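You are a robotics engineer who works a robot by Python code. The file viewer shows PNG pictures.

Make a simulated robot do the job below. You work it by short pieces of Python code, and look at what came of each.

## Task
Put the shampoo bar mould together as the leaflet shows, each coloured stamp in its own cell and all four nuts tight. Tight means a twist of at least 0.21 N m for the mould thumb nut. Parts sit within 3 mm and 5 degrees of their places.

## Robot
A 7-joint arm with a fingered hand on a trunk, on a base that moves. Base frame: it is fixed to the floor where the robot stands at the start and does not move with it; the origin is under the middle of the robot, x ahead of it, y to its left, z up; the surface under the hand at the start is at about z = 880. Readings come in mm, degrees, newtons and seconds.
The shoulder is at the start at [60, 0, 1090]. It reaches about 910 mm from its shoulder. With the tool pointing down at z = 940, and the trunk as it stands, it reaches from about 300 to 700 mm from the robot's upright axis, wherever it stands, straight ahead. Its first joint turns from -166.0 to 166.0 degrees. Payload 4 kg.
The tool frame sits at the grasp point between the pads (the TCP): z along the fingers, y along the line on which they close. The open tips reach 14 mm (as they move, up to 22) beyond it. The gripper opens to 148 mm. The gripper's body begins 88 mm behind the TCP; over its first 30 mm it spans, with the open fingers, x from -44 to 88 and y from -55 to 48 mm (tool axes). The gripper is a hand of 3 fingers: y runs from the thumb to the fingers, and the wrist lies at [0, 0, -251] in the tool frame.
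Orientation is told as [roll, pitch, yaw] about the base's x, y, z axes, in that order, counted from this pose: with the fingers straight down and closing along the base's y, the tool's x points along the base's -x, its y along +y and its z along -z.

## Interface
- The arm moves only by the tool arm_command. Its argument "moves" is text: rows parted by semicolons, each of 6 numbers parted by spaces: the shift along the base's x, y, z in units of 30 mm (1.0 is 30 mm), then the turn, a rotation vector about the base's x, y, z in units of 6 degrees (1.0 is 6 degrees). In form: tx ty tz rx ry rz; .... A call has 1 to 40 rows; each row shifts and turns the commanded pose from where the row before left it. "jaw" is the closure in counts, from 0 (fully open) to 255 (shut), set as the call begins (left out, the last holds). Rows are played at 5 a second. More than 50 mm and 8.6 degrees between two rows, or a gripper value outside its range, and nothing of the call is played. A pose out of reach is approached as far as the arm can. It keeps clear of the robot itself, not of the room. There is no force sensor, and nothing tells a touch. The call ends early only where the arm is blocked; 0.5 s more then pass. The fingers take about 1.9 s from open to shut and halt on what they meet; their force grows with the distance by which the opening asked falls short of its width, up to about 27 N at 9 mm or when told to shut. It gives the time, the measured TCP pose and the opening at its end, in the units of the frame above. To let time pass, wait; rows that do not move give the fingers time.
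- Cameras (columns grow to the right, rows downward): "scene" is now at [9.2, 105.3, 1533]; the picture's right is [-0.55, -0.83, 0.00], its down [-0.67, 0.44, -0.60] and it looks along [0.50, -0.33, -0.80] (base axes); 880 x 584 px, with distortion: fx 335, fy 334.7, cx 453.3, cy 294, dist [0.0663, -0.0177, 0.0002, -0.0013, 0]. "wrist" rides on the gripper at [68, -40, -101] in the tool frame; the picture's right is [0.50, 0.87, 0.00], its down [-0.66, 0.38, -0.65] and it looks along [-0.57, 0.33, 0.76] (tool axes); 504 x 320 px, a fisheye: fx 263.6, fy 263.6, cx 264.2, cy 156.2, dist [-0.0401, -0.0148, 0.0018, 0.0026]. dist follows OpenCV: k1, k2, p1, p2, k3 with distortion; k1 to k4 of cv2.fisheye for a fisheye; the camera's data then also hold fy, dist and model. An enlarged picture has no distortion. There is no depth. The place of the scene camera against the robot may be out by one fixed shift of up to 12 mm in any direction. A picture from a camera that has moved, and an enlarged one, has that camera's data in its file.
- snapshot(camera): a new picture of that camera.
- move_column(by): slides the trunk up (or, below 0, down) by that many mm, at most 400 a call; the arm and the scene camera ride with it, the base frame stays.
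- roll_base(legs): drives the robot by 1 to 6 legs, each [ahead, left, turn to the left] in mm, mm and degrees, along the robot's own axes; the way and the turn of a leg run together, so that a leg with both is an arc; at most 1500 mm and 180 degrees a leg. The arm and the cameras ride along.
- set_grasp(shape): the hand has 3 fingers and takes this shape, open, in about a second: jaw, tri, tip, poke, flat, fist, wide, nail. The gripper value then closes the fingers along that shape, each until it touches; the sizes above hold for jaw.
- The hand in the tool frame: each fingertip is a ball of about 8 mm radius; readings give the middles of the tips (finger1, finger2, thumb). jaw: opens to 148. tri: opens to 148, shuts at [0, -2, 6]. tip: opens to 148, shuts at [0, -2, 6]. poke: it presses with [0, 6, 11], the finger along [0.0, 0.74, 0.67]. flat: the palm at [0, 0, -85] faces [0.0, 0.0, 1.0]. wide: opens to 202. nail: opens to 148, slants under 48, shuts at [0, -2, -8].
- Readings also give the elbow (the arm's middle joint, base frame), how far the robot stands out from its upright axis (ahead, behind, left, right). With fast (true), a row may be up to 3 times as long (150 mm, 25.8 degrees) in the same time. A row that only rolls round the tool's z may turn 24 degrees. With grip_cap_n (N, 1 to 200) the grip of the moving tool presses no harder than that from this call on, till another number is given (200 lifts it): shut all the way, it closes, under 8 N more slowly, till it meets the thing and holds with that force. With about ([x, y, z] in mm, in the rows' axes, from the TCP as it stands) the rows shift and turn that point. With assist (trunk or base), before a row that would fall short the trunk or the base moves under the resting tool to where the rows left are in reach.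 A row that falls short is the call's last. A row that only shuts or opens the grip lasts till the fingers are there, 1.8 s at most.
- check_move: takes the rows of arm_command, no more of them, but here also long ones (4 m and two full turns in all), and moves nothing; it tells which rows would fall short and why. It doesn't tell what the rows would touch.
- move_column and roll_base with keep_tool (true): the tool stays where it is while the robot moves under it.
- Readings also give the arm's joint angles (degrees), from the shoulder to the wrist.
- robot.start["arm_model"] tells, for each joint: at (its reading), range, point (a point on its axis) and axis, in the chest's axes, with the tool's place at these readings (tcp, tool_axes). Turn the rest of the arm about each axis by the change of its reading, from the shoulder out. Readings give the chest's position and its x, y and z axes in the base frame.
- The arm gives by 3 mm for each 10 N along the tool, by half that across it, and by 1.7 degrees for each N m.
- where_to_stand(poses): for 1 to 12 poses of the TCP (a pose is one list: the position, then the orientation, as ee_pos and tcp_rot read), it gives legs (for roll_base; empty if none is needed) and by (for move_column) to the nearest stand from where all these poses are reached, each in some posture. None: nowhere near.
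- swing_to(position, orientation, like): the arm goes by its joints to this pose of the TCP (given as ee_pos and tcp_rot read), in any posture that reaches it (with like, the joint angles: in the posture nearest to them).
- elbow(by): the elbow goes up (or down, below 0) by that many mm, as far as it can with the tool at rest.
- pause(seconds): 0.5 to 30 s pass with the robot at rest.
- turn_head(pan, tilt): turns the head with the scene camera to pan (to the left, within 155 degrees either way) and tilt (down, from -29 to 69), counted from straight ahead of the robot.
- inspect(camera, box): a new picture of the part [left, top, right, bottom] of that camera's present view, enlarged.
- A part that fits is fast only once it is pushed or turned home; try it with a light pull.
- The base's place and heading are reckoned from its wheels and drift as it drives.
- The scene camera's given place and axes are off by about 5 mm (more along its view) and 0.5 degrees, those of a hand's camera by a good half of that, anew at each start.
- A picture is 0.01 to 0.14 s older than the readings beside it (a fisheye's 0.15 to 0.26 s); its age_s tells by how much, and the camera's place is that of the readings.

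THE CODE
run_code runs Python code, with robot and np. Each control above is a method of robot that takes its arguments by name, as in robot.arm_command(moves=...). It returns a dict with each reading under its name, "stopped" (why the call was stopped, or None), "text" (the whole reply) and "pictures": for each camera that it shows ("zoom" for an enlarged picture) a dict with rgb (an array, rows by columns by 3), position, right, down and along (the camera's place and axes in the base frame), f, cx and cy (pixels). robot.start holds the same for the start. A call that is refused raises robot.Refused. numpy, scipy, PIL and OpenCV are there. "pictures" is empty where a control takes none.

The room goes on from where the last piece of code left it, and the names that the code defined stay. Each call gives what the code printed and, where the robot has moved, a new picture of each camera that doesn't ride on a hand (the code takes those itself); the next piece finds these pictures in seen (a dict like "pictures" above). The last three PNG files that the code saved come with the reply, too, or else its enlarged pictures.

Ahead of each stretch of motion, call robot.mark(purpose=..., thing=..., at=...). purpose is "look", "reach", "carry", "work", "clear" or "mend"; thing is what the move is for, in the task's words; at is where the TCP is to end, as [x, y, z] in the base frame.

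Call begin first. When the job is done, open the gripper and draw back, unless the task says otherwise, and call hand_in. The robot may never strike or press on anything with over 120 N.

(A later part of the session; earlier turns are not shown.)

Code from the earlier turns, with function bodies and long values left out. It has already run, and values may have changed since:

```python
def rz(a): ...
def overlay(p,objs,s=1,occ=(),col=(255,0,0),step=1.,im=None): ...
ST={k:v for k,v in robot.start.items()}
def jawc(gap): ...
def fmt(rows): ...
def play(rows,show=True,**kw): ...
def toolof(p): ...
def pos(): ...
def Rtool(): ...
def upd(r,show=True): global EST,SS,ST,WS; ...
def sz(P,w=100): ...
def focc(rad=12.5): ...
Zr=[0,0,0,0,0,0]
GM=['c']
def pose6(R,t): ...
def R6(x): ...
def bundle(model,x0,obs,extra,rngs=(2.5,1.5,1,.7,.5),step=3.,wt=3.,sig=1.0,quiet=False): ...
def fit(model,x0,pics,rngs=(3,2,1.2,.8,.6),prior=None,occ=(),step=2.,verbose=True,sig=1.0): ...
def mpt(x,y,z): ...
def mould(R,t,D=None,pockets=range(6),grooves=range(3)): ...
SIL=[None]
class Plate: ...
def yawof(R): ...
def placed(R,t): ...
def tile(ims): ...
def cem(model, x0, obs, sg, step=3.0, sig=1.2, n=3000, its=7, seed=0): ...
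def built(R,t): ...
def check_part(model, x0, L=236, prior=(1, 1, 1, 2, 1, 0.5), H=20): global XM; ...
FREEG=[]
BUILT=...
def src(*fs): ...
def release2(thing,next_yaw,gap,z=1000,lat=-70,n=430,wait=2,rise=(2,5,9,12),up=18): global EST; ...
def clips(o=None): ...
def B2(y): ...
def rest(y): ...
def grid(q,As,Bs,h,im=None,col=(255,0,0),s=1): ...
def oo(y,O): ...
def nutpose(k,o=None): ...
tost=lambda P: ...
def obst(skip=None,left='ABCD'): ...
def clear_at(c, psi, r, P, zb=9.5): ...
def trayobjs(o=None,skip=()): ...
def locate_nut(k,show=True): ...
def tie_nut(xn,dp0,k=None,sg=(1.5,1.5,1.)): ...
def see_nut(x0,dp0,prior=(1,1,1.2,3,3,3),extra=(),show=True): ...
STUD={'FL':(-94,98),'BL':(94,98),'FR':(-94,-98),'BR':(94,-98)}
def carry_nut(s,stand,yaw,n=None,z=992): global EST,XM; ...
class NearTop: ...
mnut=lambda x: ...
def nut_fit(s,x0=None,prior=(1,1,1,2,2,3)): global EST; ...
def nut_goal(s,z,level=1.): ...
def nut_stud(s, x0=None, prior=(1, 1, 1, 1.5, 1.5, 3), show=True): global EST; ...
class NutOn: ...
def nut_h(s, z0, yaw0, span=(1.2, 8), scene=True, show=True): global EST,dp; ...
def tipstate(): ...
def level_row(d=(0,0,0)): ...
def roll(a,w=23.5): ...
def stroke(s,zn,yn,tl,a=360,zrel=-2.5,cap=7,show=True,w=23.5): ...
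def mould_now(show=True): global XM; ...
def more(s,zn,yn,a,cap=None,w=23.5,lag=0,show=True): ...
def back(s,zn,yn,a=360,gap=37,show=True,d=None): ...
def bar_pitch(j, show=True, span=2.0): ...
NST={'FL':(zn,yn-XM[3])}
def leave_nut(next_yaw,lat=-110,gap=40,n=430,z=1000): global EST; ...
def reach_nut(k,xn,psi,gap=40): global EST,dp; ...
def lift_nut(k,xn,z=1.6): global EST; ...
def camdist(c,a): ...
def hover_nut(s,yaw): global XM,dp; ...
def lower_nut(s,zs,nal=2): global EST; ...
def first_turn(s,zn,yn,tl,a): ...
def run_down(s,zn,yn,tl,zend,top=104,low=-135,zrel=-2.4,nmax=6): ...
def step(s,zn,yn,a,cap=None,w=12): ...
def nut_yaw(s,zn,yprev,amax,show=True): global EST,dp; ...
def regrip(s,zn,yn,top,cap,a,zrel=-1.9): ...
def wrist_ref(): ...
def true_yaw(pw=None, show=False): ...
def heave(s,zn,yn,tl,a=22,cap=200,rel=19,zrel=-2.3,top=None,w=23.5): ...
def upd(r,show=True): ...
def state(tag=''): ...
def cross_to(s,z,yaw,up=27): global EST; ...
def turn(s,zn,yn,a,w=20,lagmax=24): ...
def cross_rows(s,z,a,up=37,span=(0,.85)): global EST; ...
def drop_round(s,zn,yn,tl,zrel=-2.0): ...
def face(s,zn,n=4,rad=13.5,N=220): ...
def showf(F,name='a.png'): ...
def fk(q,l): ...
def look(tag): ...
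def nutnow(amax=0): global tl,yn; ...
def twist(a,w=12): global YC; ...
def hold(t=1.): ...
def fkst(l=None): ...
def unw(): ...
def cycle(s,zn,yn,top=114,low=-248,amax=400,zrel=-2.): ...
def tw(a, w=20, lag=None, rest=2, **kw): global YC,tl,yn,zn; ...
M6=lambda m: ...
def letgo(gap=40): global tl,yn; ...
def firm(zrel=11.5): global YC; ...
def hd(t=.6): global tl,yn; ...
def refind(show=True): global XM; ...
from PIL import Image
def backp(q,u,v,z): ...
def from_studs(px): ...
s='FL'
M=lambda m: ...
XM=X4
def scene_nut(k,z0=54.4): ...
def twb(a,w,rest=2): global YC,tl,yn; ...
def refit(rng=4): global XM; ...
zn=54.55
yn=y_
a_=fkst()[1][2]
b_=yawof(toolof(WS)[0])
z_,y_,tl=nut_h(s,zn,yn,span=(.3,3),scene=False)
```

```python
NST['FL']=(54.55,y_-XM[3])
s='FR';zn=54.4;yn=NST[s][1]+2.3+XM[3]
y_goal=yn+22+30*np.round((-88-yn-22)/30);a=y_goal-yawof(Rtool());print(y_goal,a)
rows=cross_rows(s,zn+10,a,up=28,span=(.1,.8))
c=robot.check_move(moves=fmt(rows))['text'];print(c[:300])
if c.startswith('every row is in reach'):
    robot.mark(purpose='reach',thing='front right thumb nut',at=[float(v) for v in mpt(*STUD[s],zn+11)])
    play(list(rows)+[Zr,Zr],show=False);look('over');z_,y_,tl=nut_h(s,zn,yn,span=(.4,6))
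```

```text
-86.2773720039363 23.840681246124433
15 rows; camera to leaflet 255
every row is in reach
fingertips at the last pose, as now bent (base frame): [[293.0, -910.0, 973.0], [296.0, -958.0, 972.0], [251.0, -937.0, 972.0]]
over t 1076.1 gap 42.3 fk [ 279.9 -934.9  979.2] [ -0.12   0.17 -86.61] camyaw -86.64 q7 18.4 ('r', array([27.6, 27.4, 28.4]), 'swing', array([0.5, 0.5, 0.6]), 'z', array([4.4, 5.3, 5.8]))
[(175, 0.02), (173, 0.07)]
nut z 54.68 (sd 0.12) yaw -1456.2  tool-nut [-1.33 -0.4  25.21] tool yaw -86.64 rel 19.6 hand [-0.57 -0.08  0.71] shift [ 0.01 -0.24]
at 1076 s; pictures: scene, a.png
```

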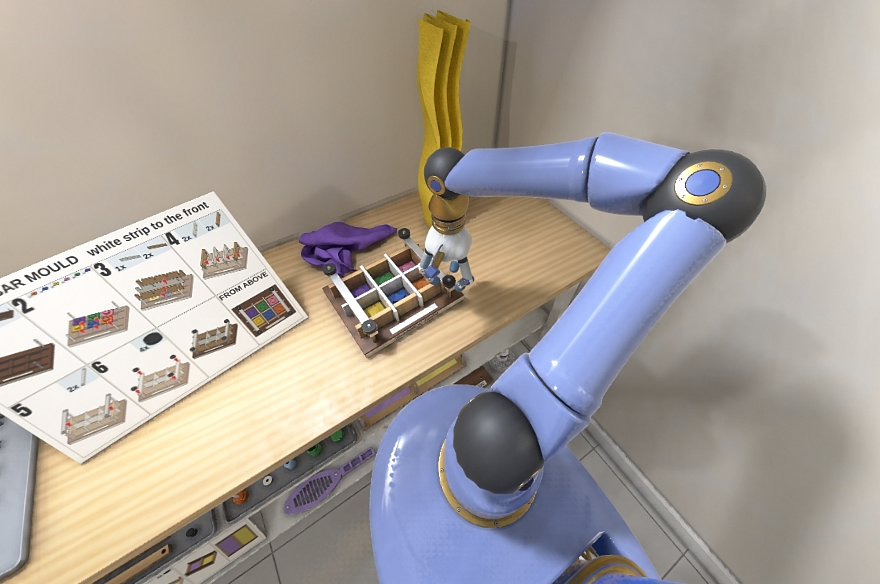

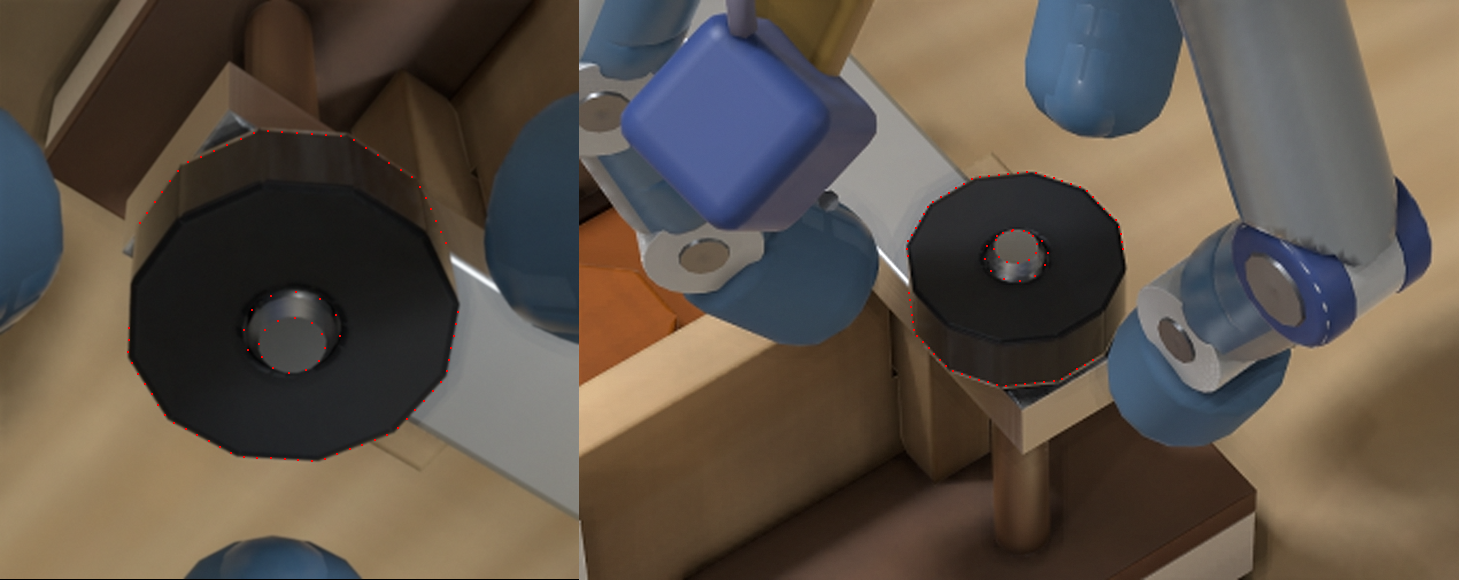

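```python
zn,yn=54.5,y_
h=11.1-tl[2];play([np.r_[-tl[:2]*.6,h*.2,0,0,1.4],np.r_[-tl[:2]*.4,h*.4,0,0,1.],[0,0,h*.3,0,0,0],[0,0,h*.1,0,0,0],Zr,Zr],show=False);state()
z_,y_,tl=nut_h(s,zn,yn,span=(.3,3));yn=y_
robot.mark(purpose='work',thing='front right thumb nut',at=[float(v) for v in pos()-tl+[0,0,11]])
d=np.r_[-tl[:2],11.0-tl[2]]*(1 if np.abs(tl-[0,0,11]).max()>.9 else 0)
play([np.r_[d*.6,0,0,0],np.r_[d*.4,0,0,0],Zr,Zr,Zr,Zr,Zr],jaw=255,grip_cap_n=5,show=False);look('light');YC=fkst()[1][2]
z_,y_,tl=nut_yaw(s,zn,yn,0)
SZ0={k:sz(mpt(*STUD[k],57),34) for k in STUD}
```

```text
t 1077.4 pos [ 280.99 -933.83  964.41] rot [ -0.12   0.17 -84.27] q [-92.8, -51.5, -91.6, 122.1, -56.3, 69.7, 17.3] tips [[23.8, 14.0, 4.4], [-23.9, 13.5, 5.3], [0.3, -28.4, 5.8]]
[(173, 0.04), (163, 0.09)]
nut z 54.67 (sd 0.11) yaw -1456.2  tool-nut [-0.27  0.92 10.53] tool yaw -84.26 rel 22.0 hand [-1.65  1.02  0.49] shift [ 0.02 -0.29]
light t 1079.6 gap 25.3 fk [ 281.9 -934.4  965.3] [ -0.11   0.2  -84.26] camyaw -84.25 q7 17.2 ('r', array([20.8, 21.3, 21.3]), 'swing', array([-0.6, -0.2, -2.2]), 'z', array([5.6, 6. , 6.4]))
nut z 54.44 yaw -1455.9 rel 21.6 tool-nut [-0.18  0.11 11.29] [(99, np.float64(12.0)), (117, np.float64(14.1)), (117, np.float64(14.1)), (117, np.float64(14.1)), (115, np.float64(14.7))]
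at 1080 s; pictures: scene, a.png
```

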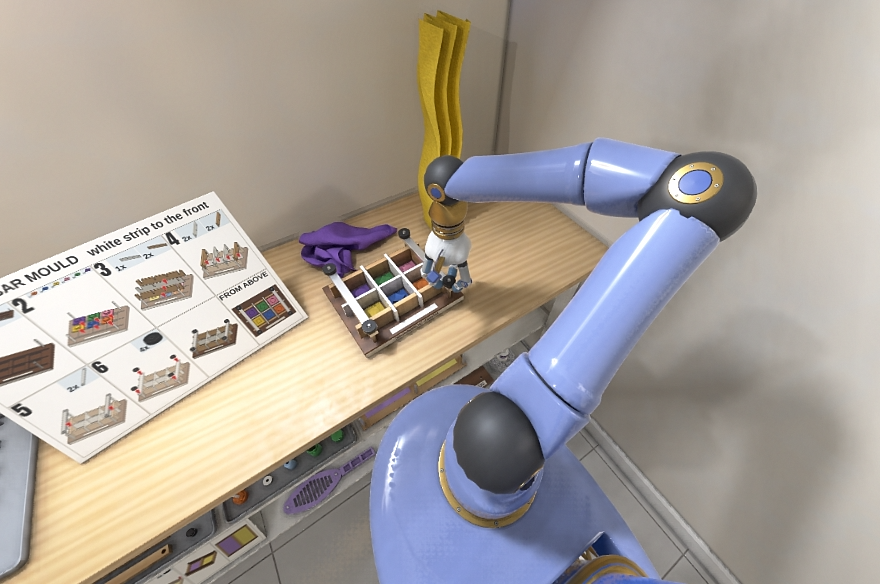

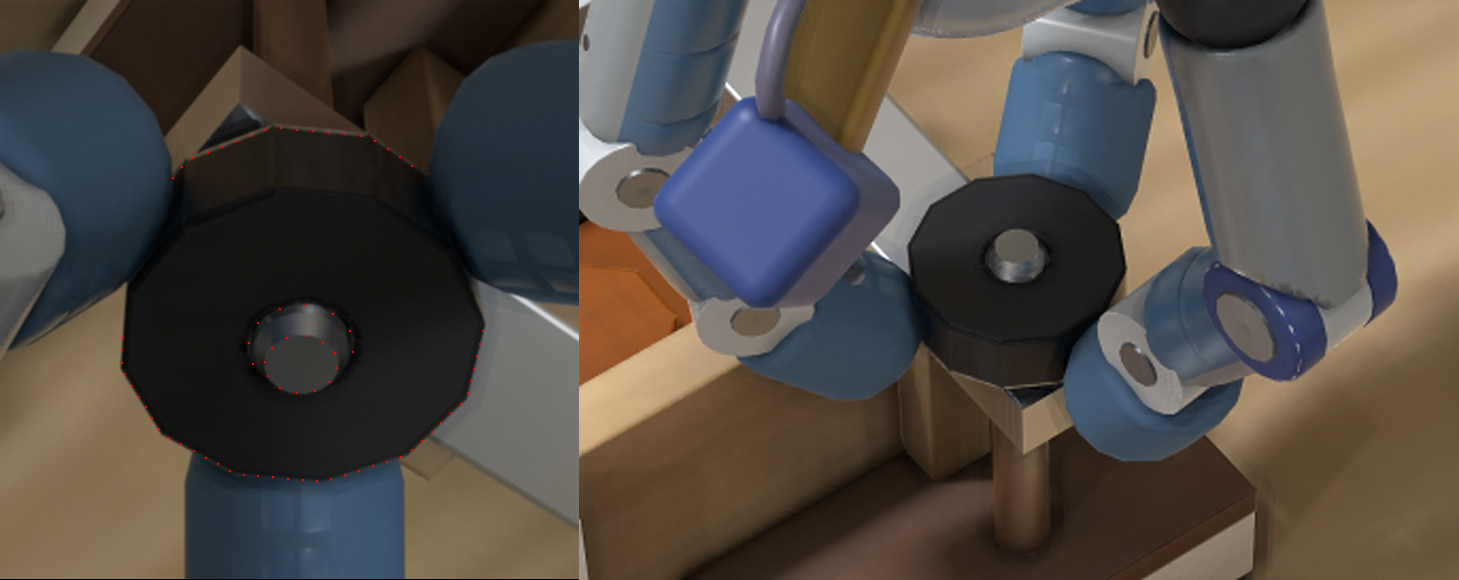

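```python
yn=y_
play([Zr,Zr],jaw=255,grip_cap_n=14,show=False);look('firm')
if tipstate()[1].mean()>18.3: tw(19,1.1,lag=9,rest=4)
```

```text
firm t 1080.5 gap 25.2 fk [ 282.  -934.4  965.2] [ -0.11   0.21 -84.26] camyaw -84.30 q7 17.2 ('r', array([20.1, 20.3, 20.8]), 'swing', array([-0.9,  0.5, -1.4]), 'z', array([5.4, 5.2, 6.2]))
turned t 1085.6 gap 26.3 fk [ 280.6 -935.7  964. ] [  -0.28    0.07 -102.32] camyaw -102.27 q7 33.1 ('r', array([20.4, 19.3, 20.2]), 'swing', array([-4.2, -2.9, -0.3]), 'z', array([4.6, 6.2, 5.1]))
nut z 54.42 yaw -1456.8 rel 4.5 tool-nut [ 0.14 -0.37 11.06] [(64, np.float64(0.6)), (115, np.float64(13.2)), (115, np.float64(13.2)), (115, np.float64(13.2)), (115, np.float64(13.2))]
   >> nut 0.9 of 19 to -1456.8; z by pitch 54.50; wrist lag 0.94 None
at 1086 s; pictures: scene, a.png
```

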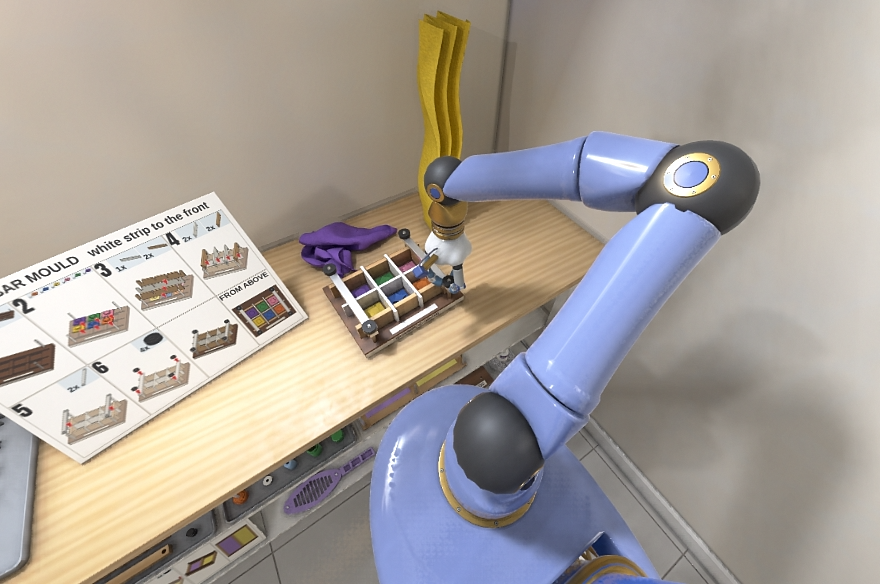

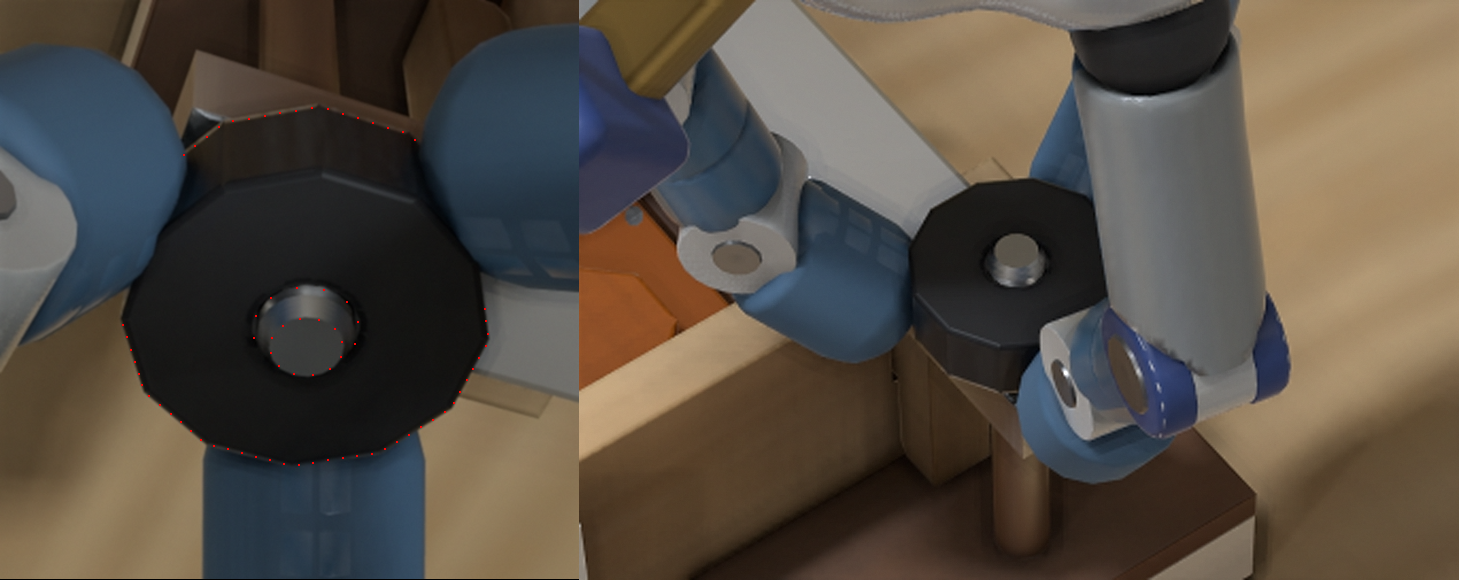

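```python
robot.mark(purpose='clear',thing='front right thumb nut',at=[float(v) for v in pos()])
letgo(41)
X3=mould_now(show=False)
```

```text
open t 1086.9 gap 40.7 fk [ 281.4 -935.9  964.6] [  -0.16    0.11 -102.94] camyaw -102.94 q7 33.6 ('r', array([29.4, 28.4, 27.7]), 'swing', array([-1.1, -1.4,  0.4]), 'z', array([6.2, 6. , 6.2]))
[(175, 0.04), (148, 0.07)]
nut z 54.65 (sd 0.12) yaw -1456.4  tool-nut [ 0.08 -0.6  11.3 ] tool yaw -102.94 rel 3.4 hand [-1.22  1.17  0.17] shift [-0.02 -0.31]
   >> wrist sprang 0.61 / 0.67 = 0.38 N m; nut back 0.4
mould moved [ 0.08 -0.01  0.   -0.11]
at 1087 s; pictures: scene, a.png
```

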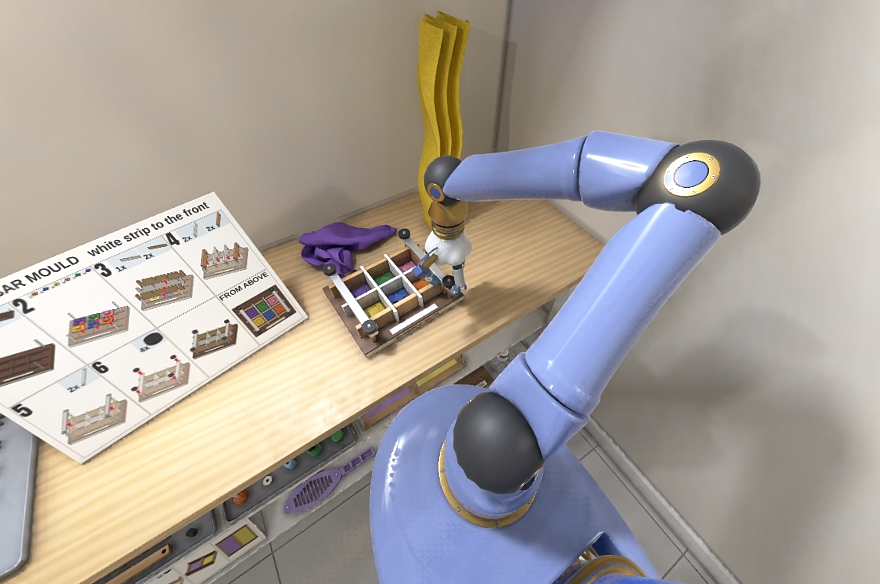

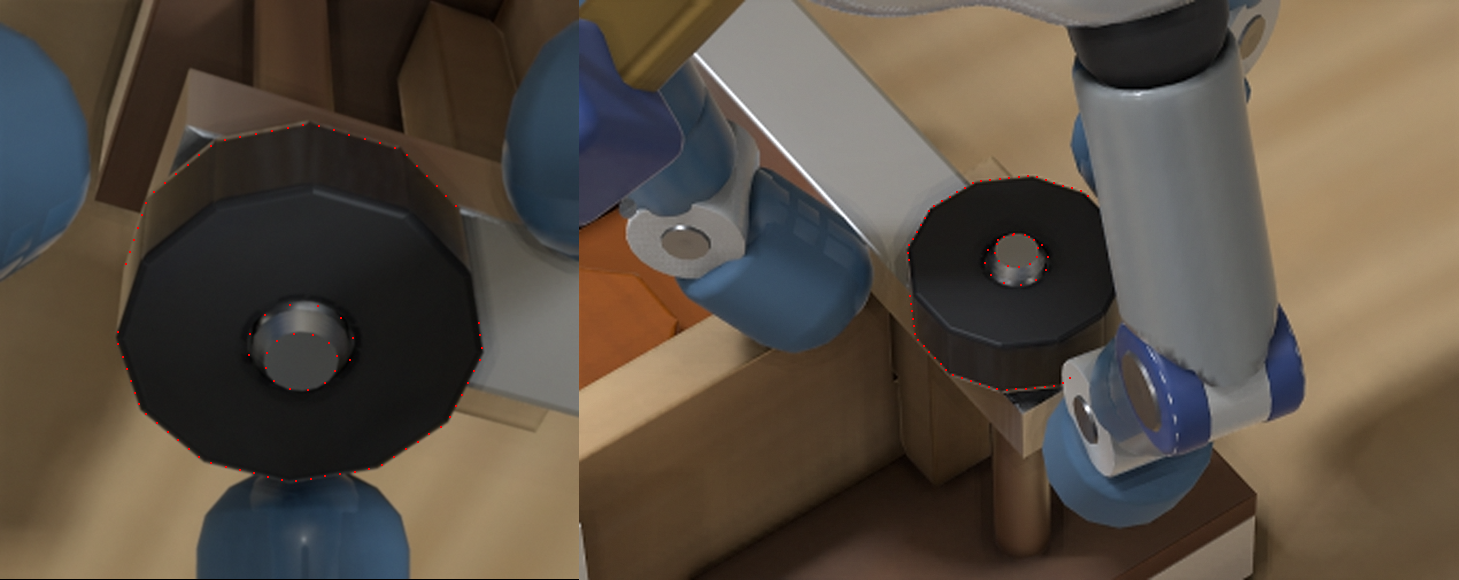

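```python
NST['FR']=(54.5,yn-XM[3])
p0=pos();robot.mark(purpose='clear',thing='shampoo bar mould',at=[float(v) for v in p0+[0,0,135]])
rows=[[0,0,d,0,0,0] for d in (2,6,10,14)]
rows2=[[0,0,d,0,0,0] for d in (18,22,22,18,13,7,3)]+[Zr,Zr]
print(robot.check_move(moves=fmt(np.array(rows+rows2,float)))['text'][:200]);print(ST.get('elbow'))
play(rows+rows2,jaw=jawc(56),show=False);look('up')
r=play([Zr,Zr],jaw=0,show=False);look('open');print(ST.get('elbow'))
```

```text
every row is in reach
fingertips at the last pose, as now bent (base frame): [[301.0, -914.0, 1094.0], [291.0, -962.0, 1094.0], [255.0, -929.0, 1094.0]]
[-13.6, -1014.1, 1325.2]
up t 1089.6 gap 55.1 fk [ 280.7 -935.9 1098.8] [  -0.22    0.17 -103.09] camyaw -102.92 q7 26.2 ('r', array([34.8, 35.9, 36.1]), 'swing', array([ 1.1,  0.8, -0.3]), 'z', array([5.8, 6.4, 5.8]))
open t 1091.4 gap 147.0 fk [ 280.7 -936.4 1098.8] [  -0.17    0.08 -103.08] camyaw -102.92 q7 26.2 ('r', array([81.6, 81.5, 82.4]), 'swing', array([0.1, 0. , 0.2]), 'z', array([5.1, 6. , 6. ]))
[-41.0, -985.3, 1350.4]
at 1091 s; pictures: scene
```

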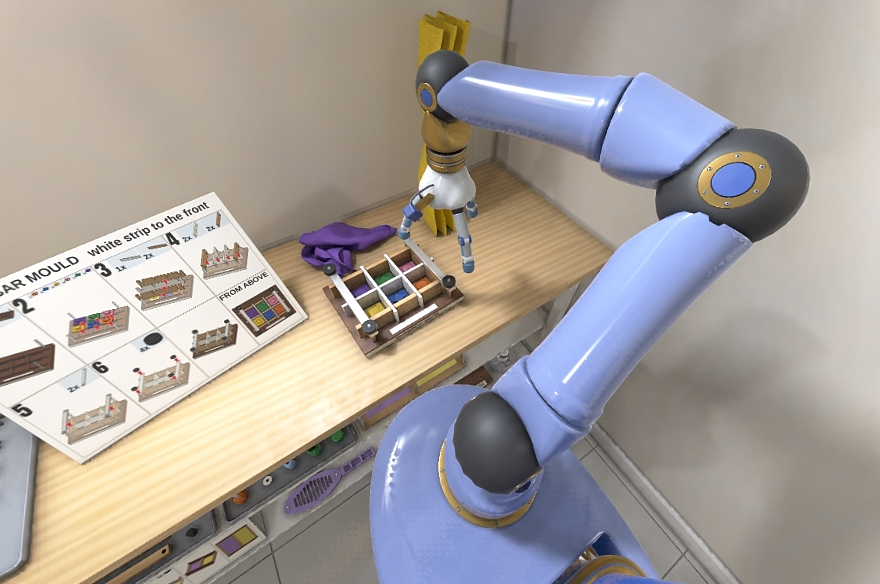

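```python
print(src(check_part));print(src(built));print(len(BUILT));
for b in BUILT: print(b)
a_=robot.inspect(camera='scene',box=[228,278,304,340])['pictures']['zoom']['rgb'];Image.fromarray(a_).save('a.png')
Image.fromarray(sz(mpt(0,0,25),165)['rgb']).save('b.png')
w=robot.snapshot(camera='wrist')['pictures']['wrist'];Image.fromarray(w['rgb']).resize((1008,640),Image.LANCZOS).save('c.png')
```

```text
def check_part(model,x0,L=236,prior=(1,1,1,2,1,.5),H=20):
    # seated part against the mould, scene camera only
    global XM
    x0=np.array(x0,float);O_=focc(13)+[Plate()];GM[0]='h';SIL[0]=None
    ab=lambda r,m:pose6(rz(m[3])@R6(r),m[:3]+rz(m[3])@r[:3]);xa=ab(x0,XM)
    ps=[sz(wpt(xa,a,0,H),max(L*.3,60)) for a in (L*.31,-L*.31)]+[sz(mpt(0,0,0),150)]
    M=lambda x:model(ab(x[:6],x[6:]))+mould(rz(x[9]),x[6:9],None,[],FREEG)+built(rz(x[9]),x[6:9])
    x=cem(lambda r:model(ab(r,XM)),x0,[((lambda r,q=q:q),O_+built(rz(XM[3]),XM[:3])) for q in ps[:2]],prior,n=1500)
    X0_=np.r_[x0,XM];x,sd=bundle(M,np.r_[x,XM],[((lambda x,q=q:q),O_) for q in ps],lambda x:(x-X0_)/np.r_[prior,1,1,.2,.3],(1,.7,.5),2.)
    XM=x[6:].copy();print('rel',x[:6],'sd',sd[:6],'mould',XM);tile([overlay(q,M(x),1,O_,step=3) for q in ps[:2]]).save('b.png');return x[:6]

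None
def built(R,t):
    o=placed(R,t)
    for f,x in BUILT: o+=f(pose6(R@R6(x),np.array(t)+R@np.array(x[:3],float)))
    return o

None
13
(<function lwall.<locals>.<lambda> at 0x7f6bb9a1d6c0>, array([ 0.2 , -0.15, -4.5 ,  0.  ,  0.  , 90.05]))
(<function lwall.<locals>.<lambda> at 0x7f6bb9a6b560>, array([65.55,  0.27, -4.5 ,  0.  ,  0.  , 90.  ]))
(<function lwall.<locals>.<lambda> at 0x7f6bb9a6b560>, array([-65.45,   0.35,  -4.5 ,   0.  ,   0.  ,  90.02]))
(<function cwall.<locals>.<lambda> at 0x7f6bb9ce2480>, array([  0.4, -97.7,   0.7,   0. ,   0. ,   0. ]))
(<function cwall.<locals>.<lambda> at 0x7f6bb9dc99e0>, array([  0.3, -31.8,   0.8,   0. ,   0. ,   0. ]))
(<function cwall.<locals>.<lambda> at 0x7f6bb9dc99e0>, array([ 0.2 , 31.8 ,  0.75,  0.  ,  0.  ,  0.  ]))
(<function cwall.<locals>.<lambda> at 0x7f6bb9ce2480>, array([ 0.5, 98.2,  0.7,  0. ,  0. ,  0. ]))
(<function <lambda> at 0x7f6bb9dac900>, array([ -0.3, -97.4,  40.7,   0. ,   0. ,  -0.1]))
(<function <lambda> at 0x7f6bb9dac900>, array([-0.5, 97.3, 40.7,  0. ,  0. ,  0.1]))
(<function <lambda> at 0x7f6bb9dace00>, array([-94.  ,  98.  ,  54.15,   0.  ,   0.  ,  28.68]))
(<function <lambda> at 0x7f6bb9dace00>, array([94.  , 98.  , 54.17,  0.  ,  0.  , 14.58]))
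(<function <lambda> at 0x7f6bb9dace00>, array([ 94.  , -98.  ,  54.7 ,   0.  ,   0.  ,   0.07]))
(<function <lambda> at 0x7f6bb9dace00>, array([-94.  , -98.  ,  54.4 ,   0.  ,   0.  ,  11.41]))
at 1091 s; pictures: a.png, b.png, c.png
```

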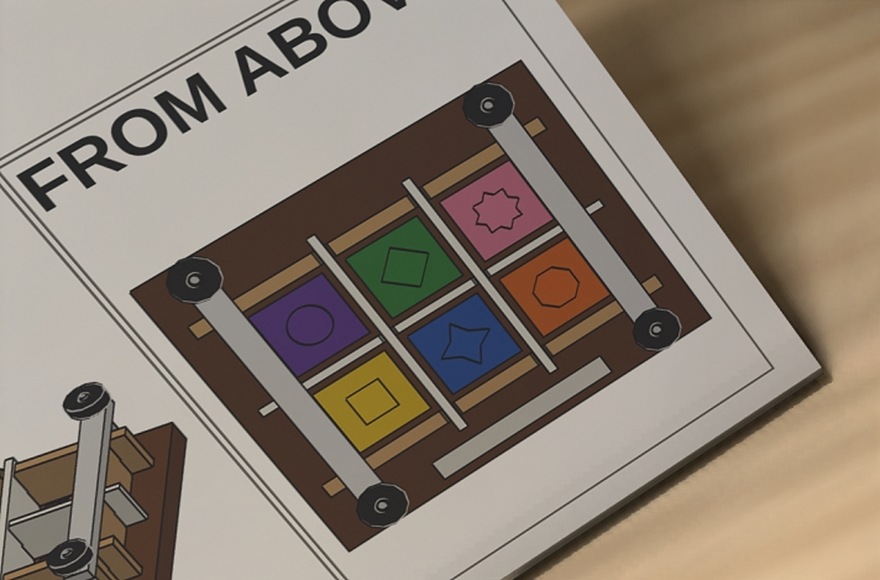

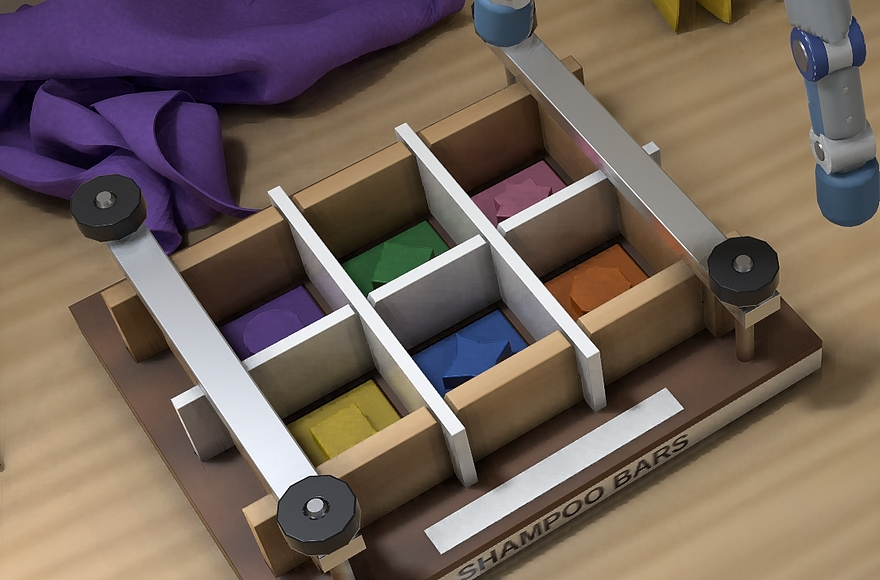

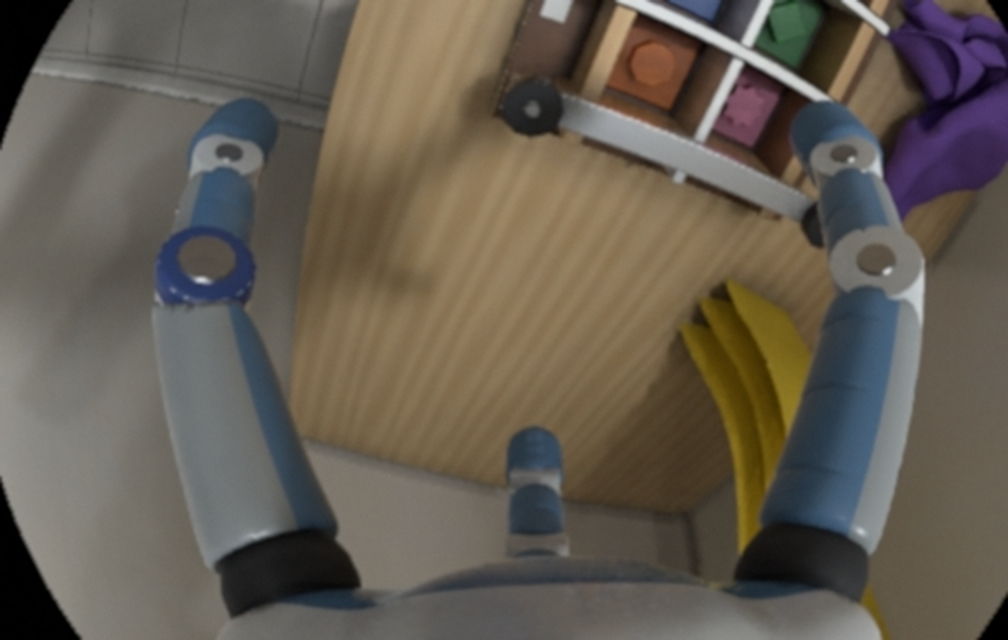

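```python
for j,k in zip((9,10,11,12),('FL','BL','BR','FR')): BUILT[j]=(BUILT[j][0],np.array([*STUD[k],54.4,0,0,NST[k][1]%30]))
ps=[sz(mpt(a,b,22),75) for a in (-60,55) for b in (-85,0,85)];O_=focc(16)+[Plate()];GM[0]='h';SIL[0]=None
Mall=lambda m:mould(rz(m[3]),m[:3],None,[],FREEG)+built(rz(m[3]),m[:3])
XM=fit(Mall,XM,ps,(1.2,.7,.5),[2,2,.3,1],O_,3,False);print(XM)
R_m=rz(XM[3]);ab=lambda r:pose6(R_m@R6(r),XM[:3]+R_m@np.array(r[:3],float))
names=['long mid','long back','long front','cross right','cross mid-right','cross mid-left','cross left','bar right','bar left']
for j,nm in enumerate(names):
    f,x0=BUILT[j];others=placed(R_m,XM[:3])+sum([g(ab(x)) for i,(g,x) in enumerate(BUILT) if i!=j],[])
    obs=[((lambda r,q=q:q),O_+others) for q in ps];Mj=lambda r:f(ab(r));pr=np.array([1.2,1.2,.4,.5,.3,.4])
    try:
        x=cem(Mj,x0,obs,pr,n=600);x,sd=bundle(Mj,x,obs,lambda r:(r-x0)/(pr*2),(.9,.6,.45),1.5,quiet=True);print(nm,x.round(1),'sd',sd.round(1))
    except Exception as e: print(nm,'err',e)
tile([scene_nut('FL'),scene_nut('BL')]).save('a.png')
tile([overlay(ps[0],Mall(XM),1,O_,step=2.5),overlay(ps[3],Mall(XM),1,O_,step=2.5)]).save('b.png')
```

```text
[ 375.2  -837.92  902.07   -2.04]
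long mid [ 1.4 -0.8 -6.3  0.1  0.4 90.2] sd [0.4 0.1 0.3 0.1 0.4 0.1]
long back [67.1 -0.8 -6.2  0.2  0.4 90.2] sd [0.4 0.1 0.3 0.1 0.2 0.1]
long front [-64.4  -0.6  -5.9   0.1  -0.2  90.1] sd [0.3 0.1 0.3 0.1 0.3 0.1]
cross right [  1.7 -98.    0.8   0.4   0.3   0.2] sd [0.6 0.3 0.8 0.5 0.3 0.1]
cross mid-right [  0.6 -32.2  -0.3  -0.1   0.1  -0. ] sd [0.5 0.2 0.6 0.1 0.1 0. ]
cross mid-left [ 0.7 31.7 -0.2 -0.   0.2 -0.1] sd [0.5 0.1 0.6 0.1 0.1 0. ]
cross left [ 0.7 97.2  0.7 -0.  -0.  -0. ] sd [2.2 0.2 0.8 1.  0.6 0.2]
bar right [ -1.5 -98.2  40.8   0.    0.1   0. ] sd [0.6 0.3 0.7 0.2 0.4 0.2]
bar left [ 1.5 96.3 39.5  1.7  0.1 -0. ] sd [0.7 0.1 0.7 0.2 0.5 0.1]
[(188, 0.04)]
FL z 54.55 yaw change -0.3 shift [ 0.72 -0.91] [0.17 0.85 0.1  0.04]
[(185, 0.09)]
BL z 54.57 yaw change 1.8 shift [-0.3  -1.06] [0.14 0.93 0.12 0.04]
at 1091 s; pictures: a.png, b.png
```

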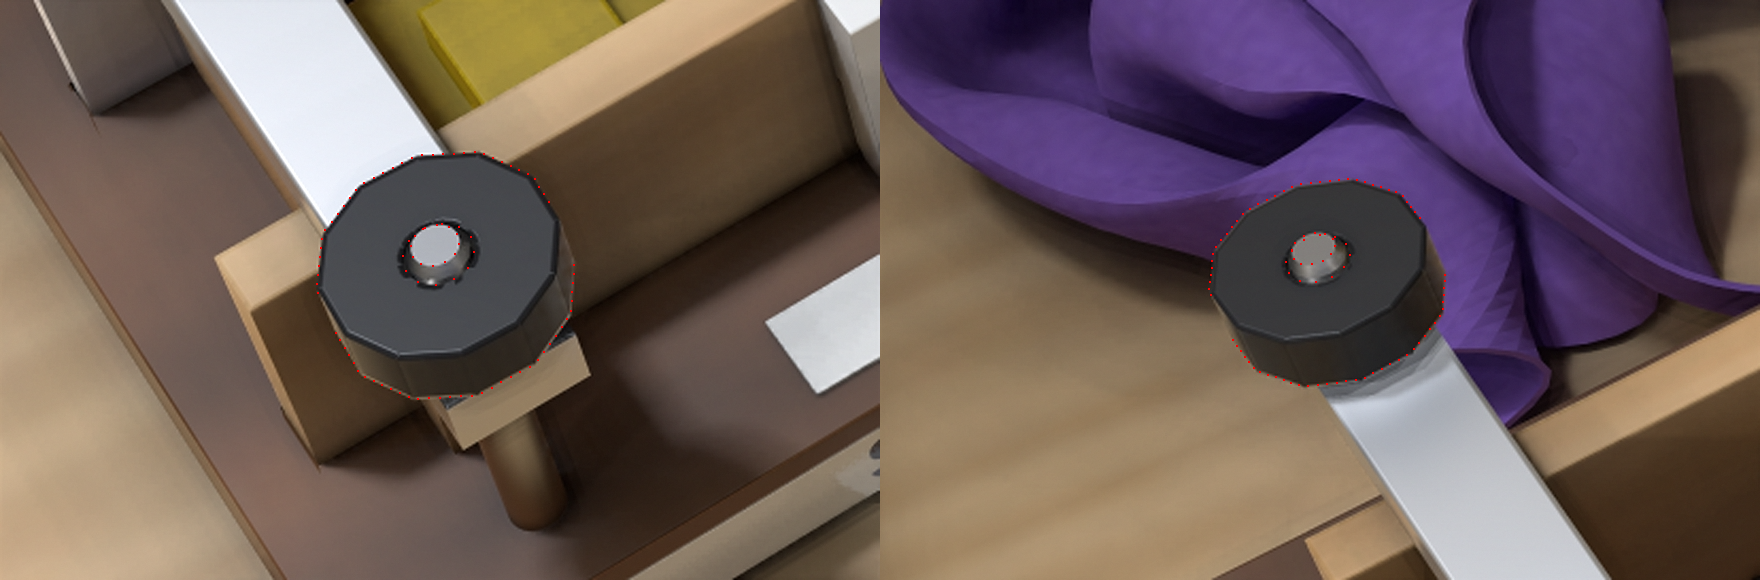

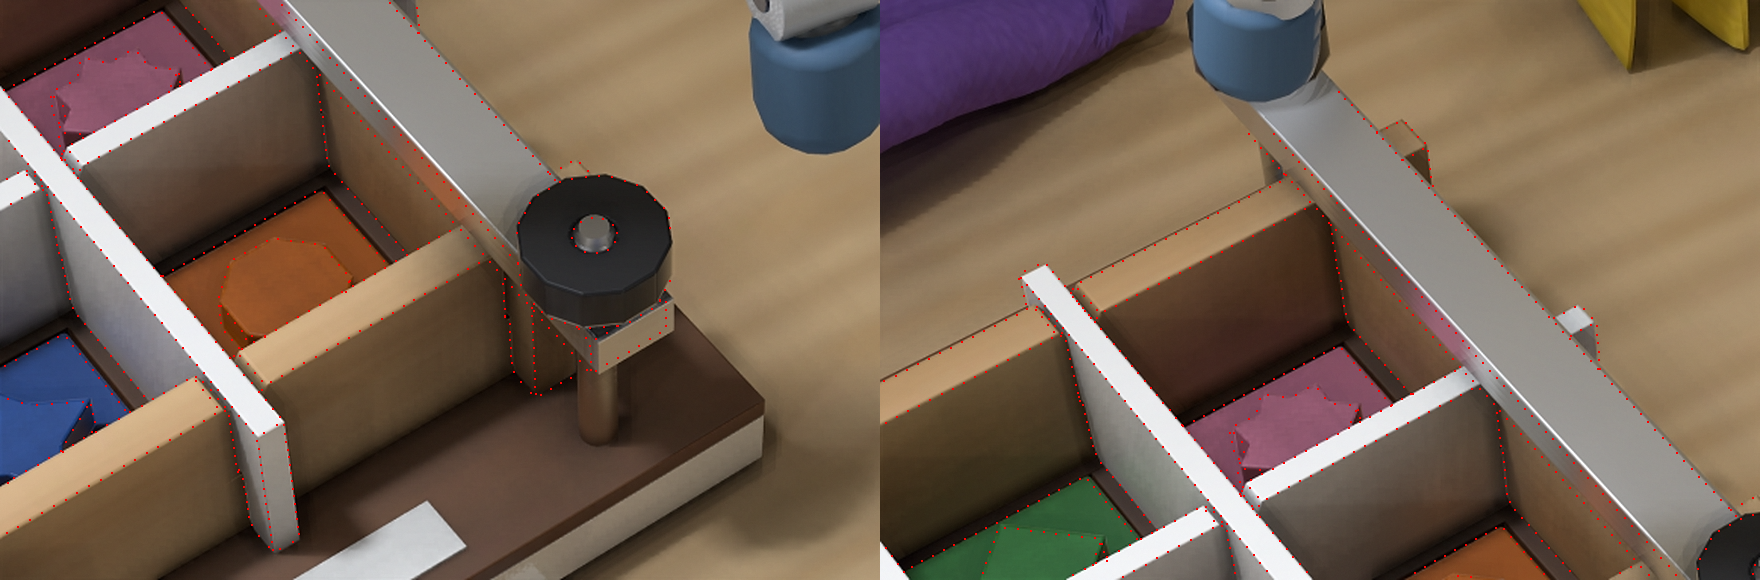

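Request:
hand_in()

```text
Handed in.
```

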